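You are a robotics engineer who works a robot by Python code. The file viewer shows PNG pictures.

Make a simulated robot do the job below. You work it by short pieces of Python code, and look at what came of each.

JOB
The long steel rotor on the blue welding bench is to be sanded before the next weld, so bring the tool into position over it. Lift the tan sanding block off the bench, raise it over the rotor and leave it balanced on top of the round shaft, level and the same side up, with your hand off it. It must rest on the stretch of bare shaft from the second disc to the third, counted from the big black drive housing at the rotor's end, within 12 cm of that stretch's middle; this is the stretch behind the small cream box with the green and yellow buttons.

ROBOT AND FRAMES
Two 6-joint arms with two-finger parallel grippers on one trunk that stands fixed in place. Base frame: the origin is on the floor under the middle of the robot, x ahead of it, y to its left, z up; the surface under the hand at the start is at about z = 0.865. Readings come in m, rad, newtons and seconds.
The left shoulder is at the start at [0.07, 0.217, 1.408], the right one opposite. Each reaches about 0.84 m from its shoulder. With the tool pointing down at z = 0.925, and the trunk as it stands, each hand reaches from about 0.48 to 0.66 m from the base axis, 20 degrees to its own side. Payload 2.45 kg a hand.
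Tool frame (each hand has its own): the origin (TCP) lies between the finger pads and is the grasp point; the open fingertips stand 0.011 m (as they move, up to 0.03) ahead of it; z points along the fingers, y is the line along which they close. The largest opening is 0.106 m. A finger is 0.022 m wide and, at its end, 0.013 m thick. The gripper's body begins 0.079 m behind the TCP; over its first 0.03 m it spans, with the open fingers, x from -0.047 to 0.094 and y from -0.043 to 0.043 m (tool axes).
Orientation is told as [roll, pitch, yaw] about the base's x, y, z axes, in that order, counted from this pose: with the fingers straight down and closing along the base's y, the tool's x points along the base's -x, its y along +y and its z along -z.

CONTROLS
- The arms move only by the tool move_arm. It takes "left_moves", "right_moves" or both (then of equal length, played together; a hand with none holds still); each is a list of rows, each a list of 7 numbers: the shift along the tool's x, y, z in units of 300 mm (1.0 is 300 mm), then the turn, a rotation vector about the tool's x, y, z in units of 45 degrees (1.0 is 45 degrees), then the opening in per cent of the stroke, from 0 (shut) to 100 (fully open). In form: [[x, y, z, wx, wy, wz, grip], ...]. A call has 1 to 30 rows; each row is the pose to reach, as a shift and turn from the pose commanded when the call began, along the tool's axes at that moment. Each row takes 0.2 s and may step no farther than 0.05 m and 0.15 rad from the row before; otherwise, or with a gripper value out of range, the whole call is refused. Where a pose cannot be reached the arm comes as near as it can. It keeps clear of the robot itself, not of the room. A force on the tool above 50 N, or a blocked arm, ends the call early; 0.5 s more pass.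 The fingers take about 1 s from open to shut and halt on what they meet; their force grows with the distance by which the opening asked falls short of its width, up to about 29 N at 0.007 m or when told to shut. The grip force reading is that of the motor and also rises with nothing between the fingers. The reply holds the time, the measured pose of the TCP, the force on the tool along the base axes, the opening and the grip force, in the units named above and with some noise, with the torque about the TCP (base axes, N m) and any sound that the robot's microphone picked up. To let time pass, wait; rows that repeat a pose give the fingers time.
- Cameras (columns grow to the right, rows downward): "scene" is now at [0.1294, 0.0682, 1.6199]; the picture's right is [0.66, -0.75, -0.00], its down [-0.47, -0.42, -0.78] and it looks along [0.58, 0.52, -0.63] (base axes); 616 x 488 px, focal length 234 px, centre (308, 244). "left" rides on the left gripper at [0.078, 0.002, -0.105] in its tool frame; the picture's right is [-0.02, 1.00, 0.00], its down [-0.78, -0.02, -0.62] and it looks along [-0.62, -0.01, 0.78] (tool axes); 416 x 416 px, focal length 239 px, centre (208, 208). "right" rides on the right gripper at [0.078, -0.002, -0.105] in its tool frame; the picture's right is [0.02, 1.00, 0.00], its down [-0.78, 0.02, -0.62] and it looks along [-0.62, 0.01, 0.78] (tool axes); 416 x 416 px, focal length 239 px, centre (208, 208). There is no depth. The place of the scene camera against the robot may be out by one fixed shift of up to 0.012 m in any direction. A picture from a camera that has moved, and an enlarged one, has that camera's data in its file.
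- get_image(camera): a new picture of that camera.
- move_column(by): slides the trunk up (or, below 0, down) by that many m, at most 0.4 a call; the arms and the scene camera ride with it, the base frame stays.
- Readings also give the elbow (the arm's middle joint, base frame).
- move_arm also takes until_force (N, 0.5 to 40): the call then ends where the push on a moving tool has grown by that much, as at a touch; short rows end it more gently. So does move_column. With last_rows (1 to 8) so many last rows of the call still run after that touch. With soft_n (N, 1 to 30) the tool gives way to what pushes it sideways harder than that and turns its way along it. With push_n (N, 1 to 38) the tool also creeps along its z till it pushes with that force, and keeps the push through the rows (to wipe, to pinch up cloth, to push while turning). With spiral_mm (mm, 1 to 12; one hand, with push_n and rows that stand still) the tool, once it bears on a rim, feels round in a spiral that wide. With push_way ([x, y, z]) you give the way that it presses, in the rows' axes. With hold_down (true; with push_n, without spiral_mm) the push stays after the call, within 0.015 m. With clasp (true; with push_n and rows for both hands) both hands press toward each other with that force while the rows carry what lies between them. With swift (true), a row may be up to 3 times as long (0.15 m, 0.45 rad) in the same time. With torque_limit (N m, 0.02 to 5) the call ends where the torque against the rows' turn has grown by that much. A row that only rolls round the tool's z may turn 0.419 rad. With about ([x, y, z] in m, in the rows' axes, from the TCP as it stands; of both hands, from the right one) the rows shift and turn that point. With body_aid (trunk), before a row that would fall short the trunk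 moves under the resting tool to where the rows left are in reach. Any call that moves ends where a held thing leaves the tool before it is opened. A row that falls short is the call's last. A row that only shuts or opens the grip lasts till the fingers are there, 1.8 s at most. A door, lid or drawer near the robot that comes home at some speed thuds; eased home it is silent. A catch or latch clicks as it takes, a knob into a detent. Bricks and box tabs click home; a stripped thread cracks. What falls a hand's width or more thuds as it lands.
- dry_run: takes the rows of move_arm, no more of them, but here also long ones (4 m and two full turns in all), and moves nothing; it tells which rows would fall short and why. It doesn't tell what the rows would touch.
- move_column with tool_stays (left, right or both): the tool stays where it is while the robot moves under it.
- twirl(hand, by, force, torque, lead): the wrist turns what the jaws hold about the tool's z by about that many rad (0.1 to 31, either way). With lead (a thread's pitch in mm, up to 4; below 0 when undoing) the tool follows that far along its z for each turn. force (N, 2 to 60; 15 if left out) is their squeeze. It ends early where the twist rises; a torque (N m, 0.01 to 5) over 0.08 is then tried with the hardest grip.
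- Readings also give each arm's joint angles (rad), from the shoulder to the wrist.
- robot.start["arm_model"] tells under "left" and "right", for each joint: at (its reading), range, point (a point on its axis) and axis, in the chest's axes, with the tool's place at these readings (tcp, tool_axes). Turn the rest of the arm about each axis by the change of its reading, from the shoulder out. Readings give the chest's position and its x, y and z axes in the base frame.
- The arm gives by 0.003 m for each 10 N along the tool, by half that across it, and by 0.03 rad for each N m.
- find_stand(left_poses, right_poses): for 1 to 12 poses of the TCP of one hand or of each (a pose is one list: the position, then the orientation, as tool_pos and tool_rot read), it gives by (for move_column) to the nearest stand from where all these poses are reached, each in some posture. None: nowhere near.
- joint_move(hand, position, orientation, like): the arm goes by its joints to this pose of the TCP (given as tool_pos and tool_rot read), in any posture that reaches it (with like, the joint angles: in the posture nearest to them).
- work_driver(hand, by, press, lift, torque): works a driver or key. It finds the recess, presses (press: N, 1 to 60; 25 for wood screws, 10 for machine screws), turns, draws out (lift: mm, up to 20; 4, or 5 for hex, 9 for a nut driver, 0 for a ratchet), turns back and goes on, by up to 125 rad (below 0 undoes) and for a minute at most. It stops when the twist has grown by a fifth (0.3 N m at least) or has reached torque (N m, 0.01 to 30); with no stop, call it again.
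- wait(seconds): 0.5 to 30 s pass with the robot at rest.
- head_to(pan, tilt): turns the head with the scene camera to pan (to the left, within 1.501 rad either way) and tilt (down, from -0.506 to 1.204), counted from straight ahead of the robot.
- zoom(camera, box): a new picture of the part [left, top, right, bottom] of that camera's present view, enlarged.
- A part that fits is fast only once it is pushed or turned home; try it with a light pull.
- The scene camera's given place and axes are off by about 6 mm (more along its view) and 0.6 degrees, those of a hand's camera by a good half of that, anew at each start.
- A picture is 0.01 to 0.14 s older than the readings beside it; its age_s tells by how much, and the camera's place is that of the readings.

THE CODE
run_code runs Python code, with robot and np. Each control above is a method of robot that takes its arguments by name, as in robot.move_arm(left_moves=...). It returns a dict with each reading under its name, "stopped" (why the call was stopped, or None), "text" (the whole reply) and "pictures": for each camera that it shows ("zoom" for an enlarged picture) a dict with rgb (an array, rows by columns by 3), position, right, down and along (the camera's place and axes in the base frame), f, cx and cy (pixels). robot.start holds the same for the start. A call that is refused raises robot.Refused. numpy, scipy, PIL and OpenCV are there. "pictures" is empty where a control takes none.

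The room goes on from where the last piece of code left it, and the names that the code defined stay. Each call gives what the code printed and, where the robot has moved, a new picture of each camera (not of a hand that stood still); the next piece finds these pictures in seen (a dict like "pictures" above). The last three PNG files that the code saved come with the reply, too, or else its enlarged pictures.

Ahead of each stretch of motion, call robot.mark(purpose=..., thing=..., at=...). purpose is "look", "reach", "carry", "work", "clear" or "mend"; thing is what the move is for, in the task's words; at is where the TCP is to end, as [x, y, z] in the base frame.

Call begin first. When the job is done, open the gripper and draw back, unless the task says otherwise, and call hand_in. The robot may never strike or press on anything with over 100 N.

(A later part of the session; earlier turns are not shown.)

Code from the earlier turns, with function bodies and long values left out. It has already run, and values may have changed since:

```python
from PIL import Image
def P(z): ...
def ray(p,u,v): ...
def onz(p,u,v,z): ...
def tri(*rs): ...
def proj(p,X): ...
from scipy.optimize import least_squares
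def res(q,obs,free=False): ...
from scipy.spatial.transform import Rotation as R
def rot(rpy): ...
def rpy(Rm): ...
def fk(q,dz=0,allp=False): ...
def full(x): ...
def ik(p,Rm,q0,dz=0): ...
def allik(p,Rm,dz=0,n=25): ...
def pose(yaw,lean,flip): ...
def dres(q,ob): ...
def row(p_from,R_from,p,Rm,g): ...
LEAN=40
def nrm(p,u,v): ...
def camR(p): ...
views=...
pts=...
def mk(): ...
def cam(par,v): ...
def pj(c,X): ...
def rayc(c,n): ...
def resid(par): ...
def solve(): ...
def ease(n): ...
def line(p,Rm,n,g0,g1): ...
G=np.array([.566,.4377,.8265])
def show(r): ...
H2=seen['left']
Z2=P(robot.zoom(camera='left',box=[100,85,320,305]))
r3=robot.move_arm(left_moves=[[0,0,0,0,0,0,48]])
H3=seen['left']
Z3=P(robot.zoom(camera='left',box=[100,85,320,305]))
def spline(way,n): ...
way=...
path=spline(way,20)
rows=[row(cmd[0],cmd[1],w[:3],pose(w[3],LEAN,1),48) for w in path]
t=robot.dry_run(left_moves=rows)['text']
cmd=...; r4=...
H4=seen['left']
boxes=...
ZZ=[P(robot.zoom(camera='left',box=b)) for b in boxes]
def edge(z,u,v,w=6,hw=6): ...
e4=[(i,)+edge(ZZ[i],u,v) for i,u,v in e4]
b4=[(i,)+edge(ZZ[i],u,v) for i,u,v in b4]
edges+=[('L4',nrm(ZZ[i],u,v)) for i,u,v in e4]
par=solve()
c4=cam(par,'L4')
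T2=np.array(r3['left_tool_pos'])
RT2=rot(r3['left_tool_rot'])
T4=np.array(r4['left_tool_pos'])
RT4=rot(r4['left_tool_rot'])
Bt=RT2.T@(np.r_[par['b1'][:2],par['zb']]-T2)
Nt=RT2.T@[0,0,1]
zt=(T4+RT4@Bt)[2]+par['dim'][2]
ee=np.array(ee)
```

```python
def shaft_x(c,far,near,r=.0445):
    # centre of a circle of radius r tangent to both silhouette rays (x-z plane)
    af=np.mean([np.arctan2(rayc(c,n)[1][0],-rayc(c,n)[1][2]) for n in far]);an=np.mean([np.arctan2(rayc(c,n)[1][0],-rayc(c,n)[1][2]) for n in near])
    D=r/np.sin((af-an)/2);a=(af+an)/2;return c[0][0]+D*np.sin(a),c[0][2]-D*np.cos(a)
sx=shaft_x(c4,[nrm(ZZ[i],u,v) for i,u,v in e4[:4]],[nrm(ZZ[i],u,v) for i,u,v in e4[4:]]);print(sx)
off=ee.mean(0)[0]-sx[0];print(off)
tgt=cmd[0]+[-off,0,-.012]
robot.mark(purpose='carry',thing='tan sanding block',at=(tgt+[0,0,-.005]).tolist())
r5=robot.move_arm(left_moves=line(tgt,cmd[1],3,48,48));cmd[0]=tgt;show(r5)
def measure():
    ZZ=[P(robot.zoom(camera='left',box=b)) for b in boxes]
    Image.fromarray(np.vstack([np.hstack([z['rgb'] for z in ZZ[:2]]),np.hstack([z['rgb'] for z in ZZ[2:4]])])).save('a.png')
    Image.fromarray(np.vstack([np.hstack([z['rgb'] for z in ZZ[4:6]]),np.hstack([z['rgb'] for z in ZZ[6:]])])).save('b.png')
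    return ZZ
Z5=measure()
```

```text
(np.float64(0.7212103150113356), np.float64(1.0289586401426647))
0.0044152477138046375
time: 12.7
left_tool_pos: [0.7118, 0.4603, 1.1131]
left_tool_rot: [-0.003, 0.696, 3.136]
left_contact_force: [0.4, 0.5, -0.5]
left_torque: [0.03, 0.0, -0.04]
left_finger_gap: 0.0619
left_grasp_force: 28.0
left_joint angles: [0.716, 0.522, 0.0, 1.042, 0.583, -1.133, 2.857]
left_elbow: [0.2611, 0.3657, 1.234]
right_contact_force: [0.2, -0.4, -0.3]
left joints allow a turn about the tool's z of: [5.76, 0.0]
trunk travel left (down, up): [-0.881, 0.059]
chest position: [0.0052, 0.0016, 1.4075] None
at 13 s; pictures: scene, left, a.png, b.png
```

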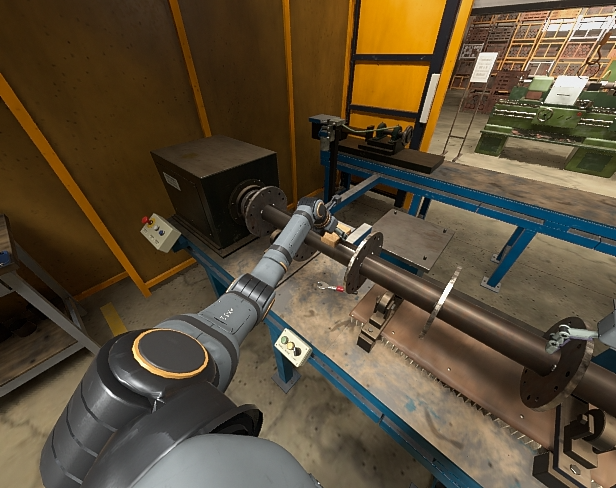

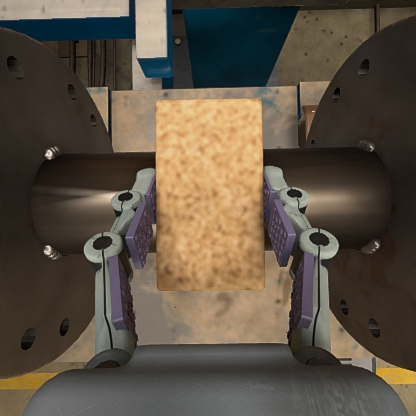

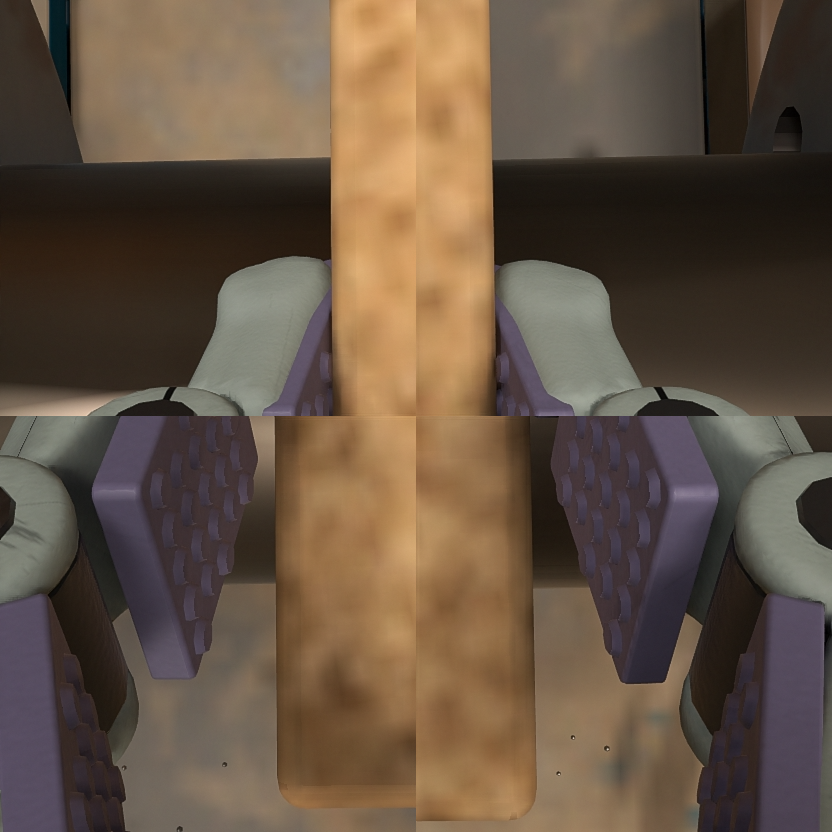

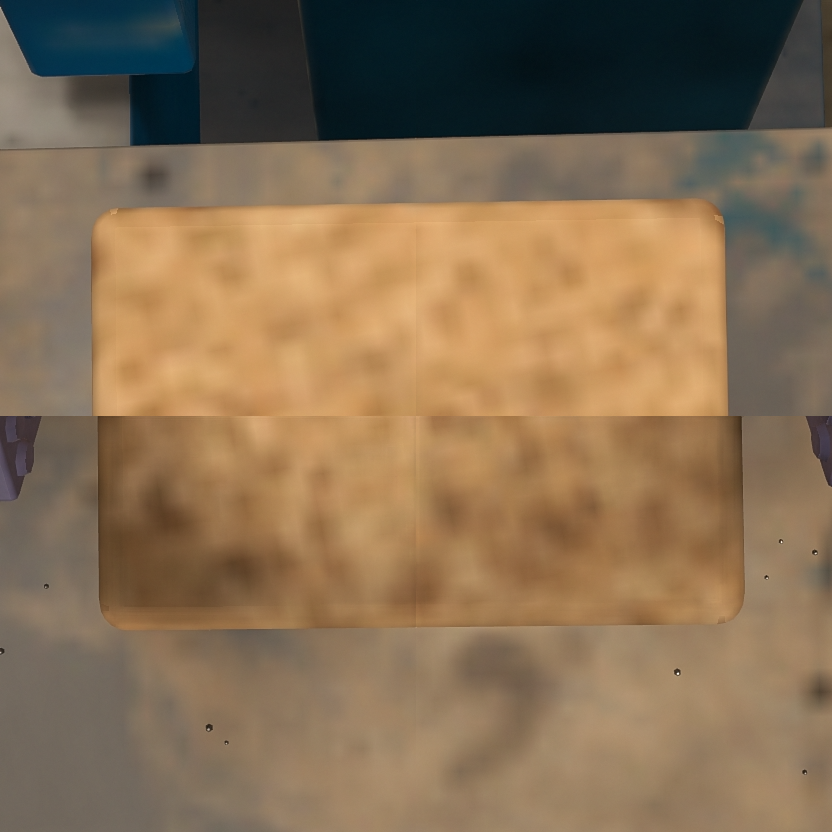

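```python
def offset(Z,es,bs,depth=.1368):
    views['X']=('l',Z[0]);pp=dict(par);pp['vX']=np.zeros(6);c=cam(pp,'X');del views['X']
    e=[nrm(Z[i],*edge(Z[i],u,v)) for i,u,v in es];s=shaft_x(c,e[:4],e[4:])
    B=[]
    for i,u,v in bs:
        o,d=rayc(c,nrm(Z[i],*edge(Z[i],u,int(round(v)))));B.append(o+d*depth/-d[2])
    B=np.mean(B,0);print('shaft',s,'block',B,'offset',B[0]-s[0],'gap',B[2]-par['dim'][2]-s[1]-.0445);return B[0]-s[0]
print(c4[0][2]-zt)
off=offset(Z5,[(0,130,162),(0,310,158),(1,95,158),(1,260,155),(2,240,167),(2,262,167),(3,135,171),(3,170,171)],b4,c4[0][2]-zt)
```

```text
0.13631124614759793
shaft (np.float64(0.721905382685822), np.float64(1.0283582783092076)) block [0.7221 0.4589 1.1053] offset 0.0002361142495950208 gap 0.004689798782734109
at 13 s; pictures: none, as the robot has not moved
```

```python
rows=[row(cmd[0],cmd[1],cmd[0]+[0,0,-.001*k],cmd[1],48) for k in range(1,11)]
r6=robot.move_arm(left_moves=rows,until_force=2.0);show(r6)
Z6=measure()
```

```text
time: 14.8
left_tool_pos: [0.7118, 0.4599, 1.1073]
left_tool_rot: [-0.002, 0.696, 3.136]
left_contact_force: [-0.6, -0.6, 0.3]
left_torque: [0.03, 0.02, -0.02]
left_finger_gap: 0.0619
left_grasp_force: 27.8
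left_joint angles: [0.71, 0.518, 0.0, 1.035, 0.585, -1.122, 2.852]
left_elbow: [0.2618, 0.3636, 1.2285]
right_contact_force: [-0.6, 0.4, 0.4]
left joints allow a turn about the tool's z of: [5.76, -0.175]
trunk travel left (down, up): [-0.881, 0.059]
chest position: [0.0052, 0.0014, 1.4074]
stopped in row 8 (left hand): the force on the tool changed by as much as was asked; the commanded pose now lies on the row's line, as far along as the tool got stopped in row 8 (left hand): the force on the tool changed by as much as was asked; the commanded pose now lies on the row's line, as far along as the tool got
at 15 s; pictures: scene, left, a.png, b.png
```

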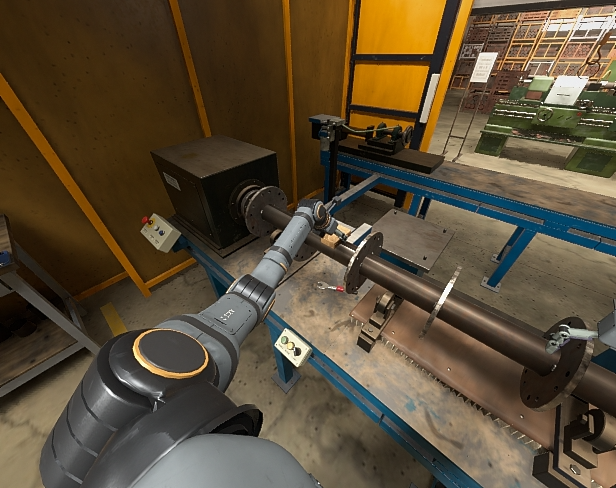

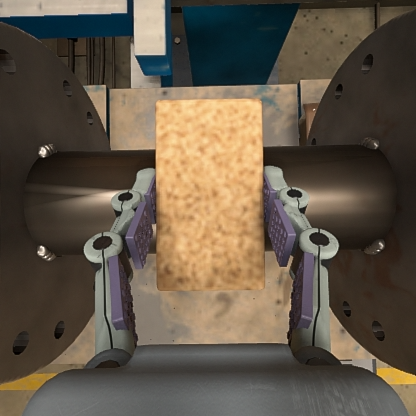

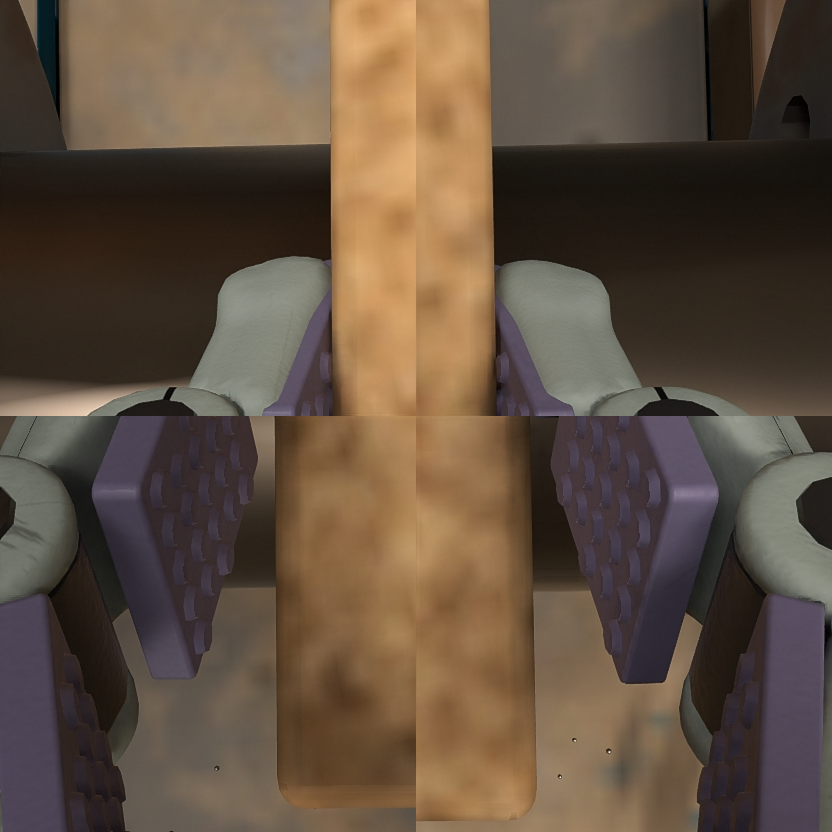

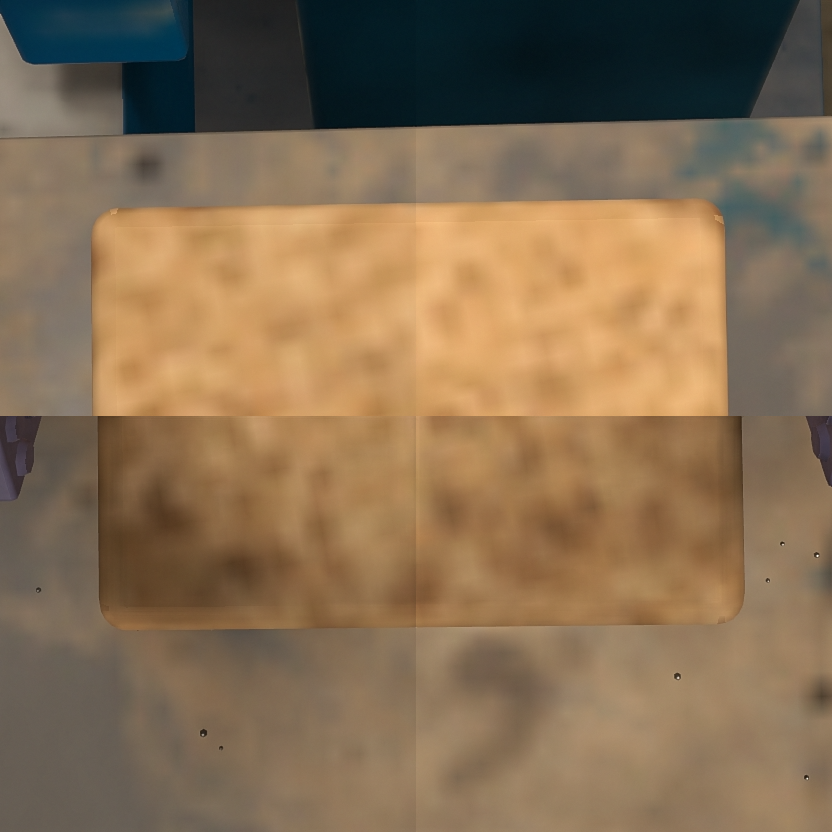

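```python
es6=[(0,130,149),(0,310,144),(1,95,145),(1,260,142),(2,240,171),(2,262,171),(3,135,175),(3,170,174)]
off=offset(Z6,es6,b4,c4[0][2]-zt)
if abs(off)<.001:
    robot.mark(purpose='clear',thing='tan sanding block',at=list(r6['left_tool_pos']))
    r7=robot.move_arm(left_moves=[[0,0,0,0,0,0,g] for g in (62,90)]);show(r7)
    Z7=P(robot.zoom(camera='left',box=[100,85,320,305]))
    Z7s=P(robot.zoom(camera='scene',box=[295,205,375,275]))
```

```text
shaft (np.float64(0.7221684938230482), np.float64(1.0302788998608823)) block [0.722  0.4588 1.1016] offset -0.00020656972524102368 gap -0.0009233191154587456
time: 16.0
left_tool_pos: [0.7116, 0.46, 1.1071]
left_tool_rot: [0.002, 0.694, 3.14]
left_contact_force: [-0.9, 1.4, -0.8]
left_mean force: [0.01, 0.08, 0.12]
left_torque: [-0.03, 0.0, 0.02]
left_finger_gap: 0.0958
left_grasp_force: 0.0
left_joint angles: [0.712, 0.518, 0.0, 1.031, 0.586, -1.124, 2.85]
left_elbow: [0.2618, 0.3636, 1.2285]
right_contact_force: [0.0, -0.2, -0.6]
right_mean force: [0.04, -0.01, -0.07]
left joints allow a turn about the tool's z of: [5.76, -0.175]
trunk travel left (down, up): [-0.881, 0.059]
chest position: [0.0051, 0.0014, 1.4075] None
at 16 s; pictures: scene, left, 082_zoom.png, 083_zoom.png
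```

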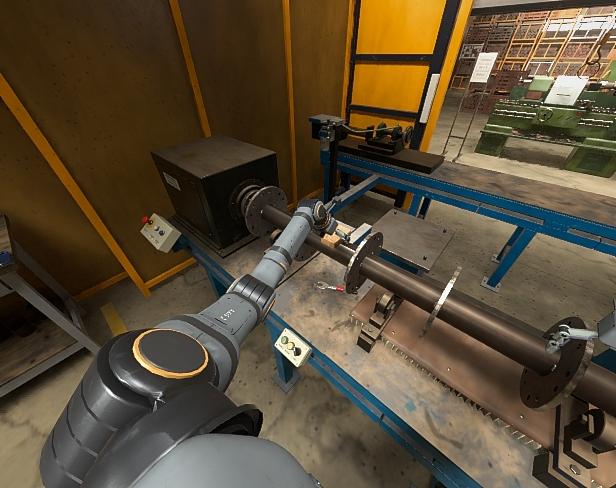

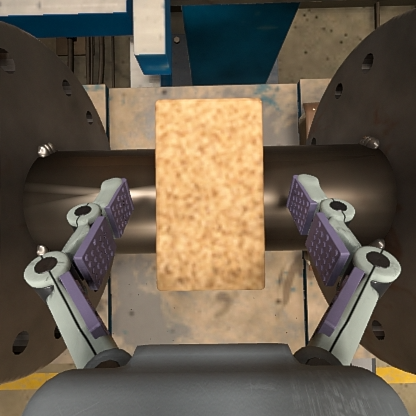

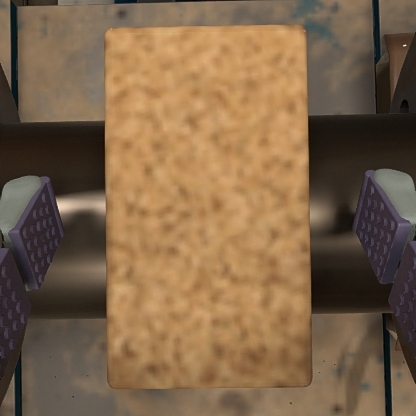

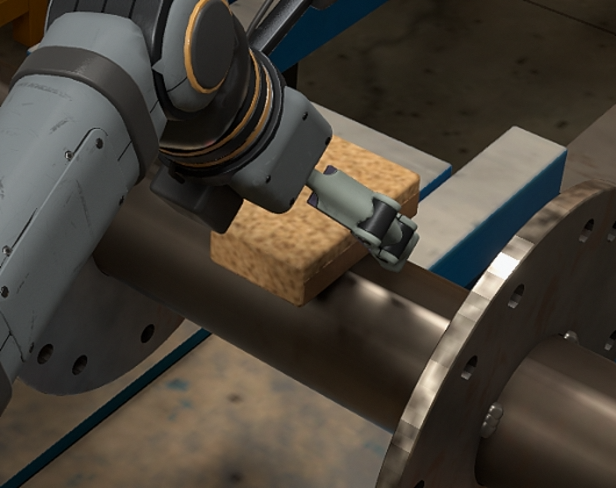

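```python
cmd[0]=np.array([cmd[0][0],cmd[0][1],r7['left_tool_pos'][2]])
out=np.array([.635,.458,1.22]);Ro=pose(-7,LEAN,1)
print(ik(out,Ro,r7['left_joint angles']))
rows=line(out,Ro,7,90,100)
t=robot.dry_run(left_moves=rows)['text'];print(t)
if t.startswith('every'):
    robot.mark(purpose='clear',thing='tan sanding block',at=out.tolist())
    r8=robot.move_arm(left_moves=rows);show(r8)
    Z8a=P(robot.zoom(camera='left',box=[120,40,280,200]))
    Z8s=P(robot.zoom(camera='scene',box=[295,205,375,275]))
```

```text
(array([ 0.5651,  0.8067,  0.    ,  1.4748,  0.8978, -1.3814,  2.9618]), np.float64(6.15808685392998e-08))
every row is in reach
time: 18.1
left_tool_pos: [0.6359, 0.4575, 1.2194]
left_tool_rot: [-0.003, 0.696, 3.018]
left_contact_force: [-0.5, -0.9, -0.3]
left_torque: [0.01, 0.01, 0.01]
left_finger_gap: 0.1041
left_grasp_force: 0.0
left_joint angles: [0.557, 0.822, 0.0, 1.499, 0.909, -1.389, 2.978]
left_elbow: [0.2009, 0.4349, 1.2528]
right_contact_force: [-0.8, -0.7, 0.3]
left joints allow a turn about the tool's z of: [5.934, 0.0]
trunk travel left (down, up): [-0.881, 0.059]
chest position: [0.0048, 0.0016, 1.4075] None
at 18 s; pictures: scene, left, 087_zoom.png, 088_zoom.png
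```

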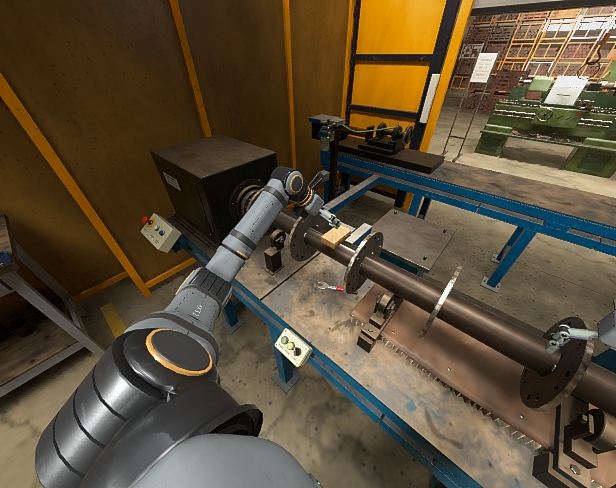

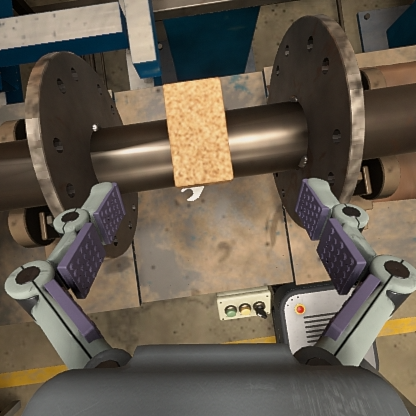

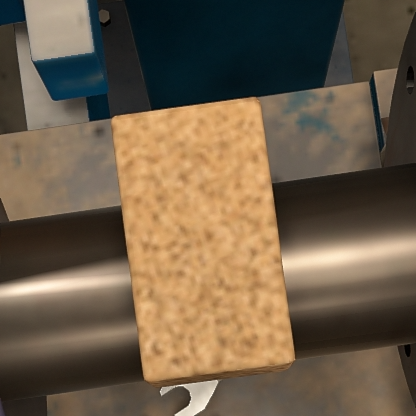

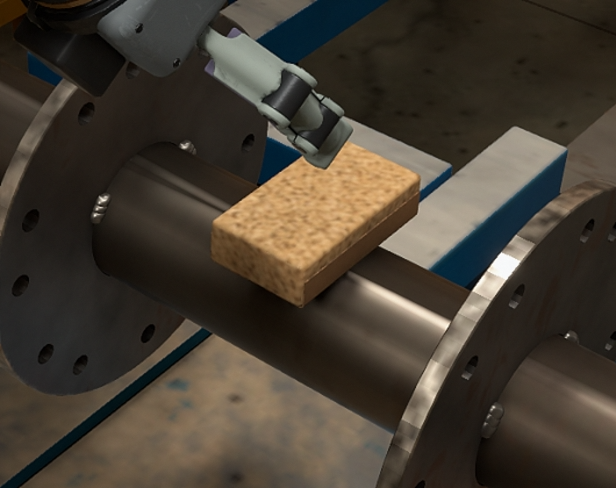

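```python
import time;time.sleep(2.5)
Z9s=P(robot.zoom(camera='scene',box=[295,205,375,275]))
views['X']=('l',Z8a);pp=dict(par);pp['vX']=np.zeros(6);cl=cam(pp,'X');views['X']=('s',Z8s);cS=cam(pp,'X');del views['X']
ob=[(cl,(1,1,1),nrm(Z8a,111,116)),(cl,(1,-1,1),nrm(Z8a,259,96.5)),(cl,(-1,1,1),nrm(Z8a,144,382)),(cl,(-1,-1,1),nrm(Z8a,295,363)),
(cS,(-1,1,1),nrm(Z8s,211,222)),(cS,(-1,-1,1),nrm(Z8s,303,268)),(cS,(1,-1,1),nrm(Z8s,421,176)),(cS,(-1,-1,0),nrm(Z8s,303,308)),(cS,(1,-1,0),nrm(Z8s,417,213))]
def fr(x):
    Rm=R.from_euler('xyz',x[3:6]);d=par['dim']
    return np.r_[np.concatenate([pj(c,x[:3]+(x[6:] if c is cS else 0)+Rm.apply([s[0]*d[0]/2,s[1]*d[1]/2,s[2]*d[2]]))-n for c,s,n in ob]),x[6:]*.3]
s=least_squares(fr,[.722,.46,1.073,0,0,0,0,0,0]);print(s.x[:3],np.degrees(s.x[3:6]))
zz=robot.zoom(camera='scene',box=[260,270,370,375])
```

```text
[0.7217 0.4579 1.0734] [ 0.0089 -0.4821 -0.6133]
at 18 s; pictures: 090_zoom.png, 091_zoom.png
```

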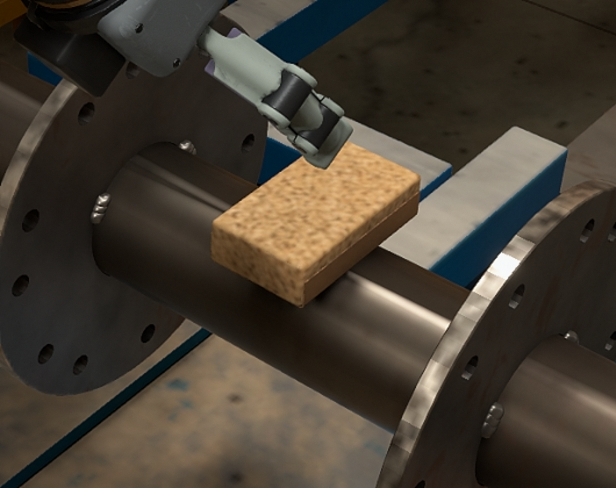

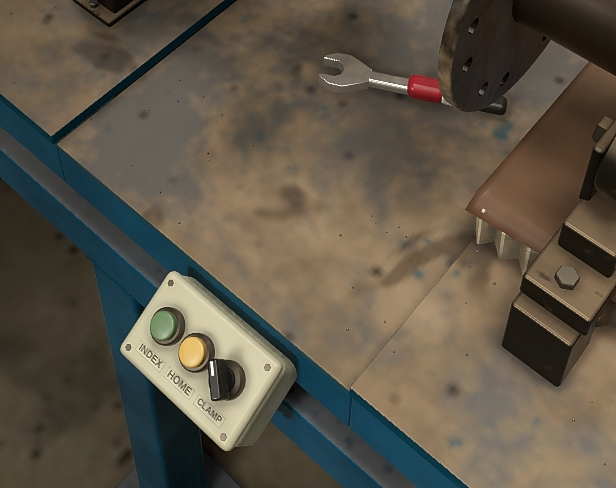

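Request:
hand_in()

```text
Handed in.
```

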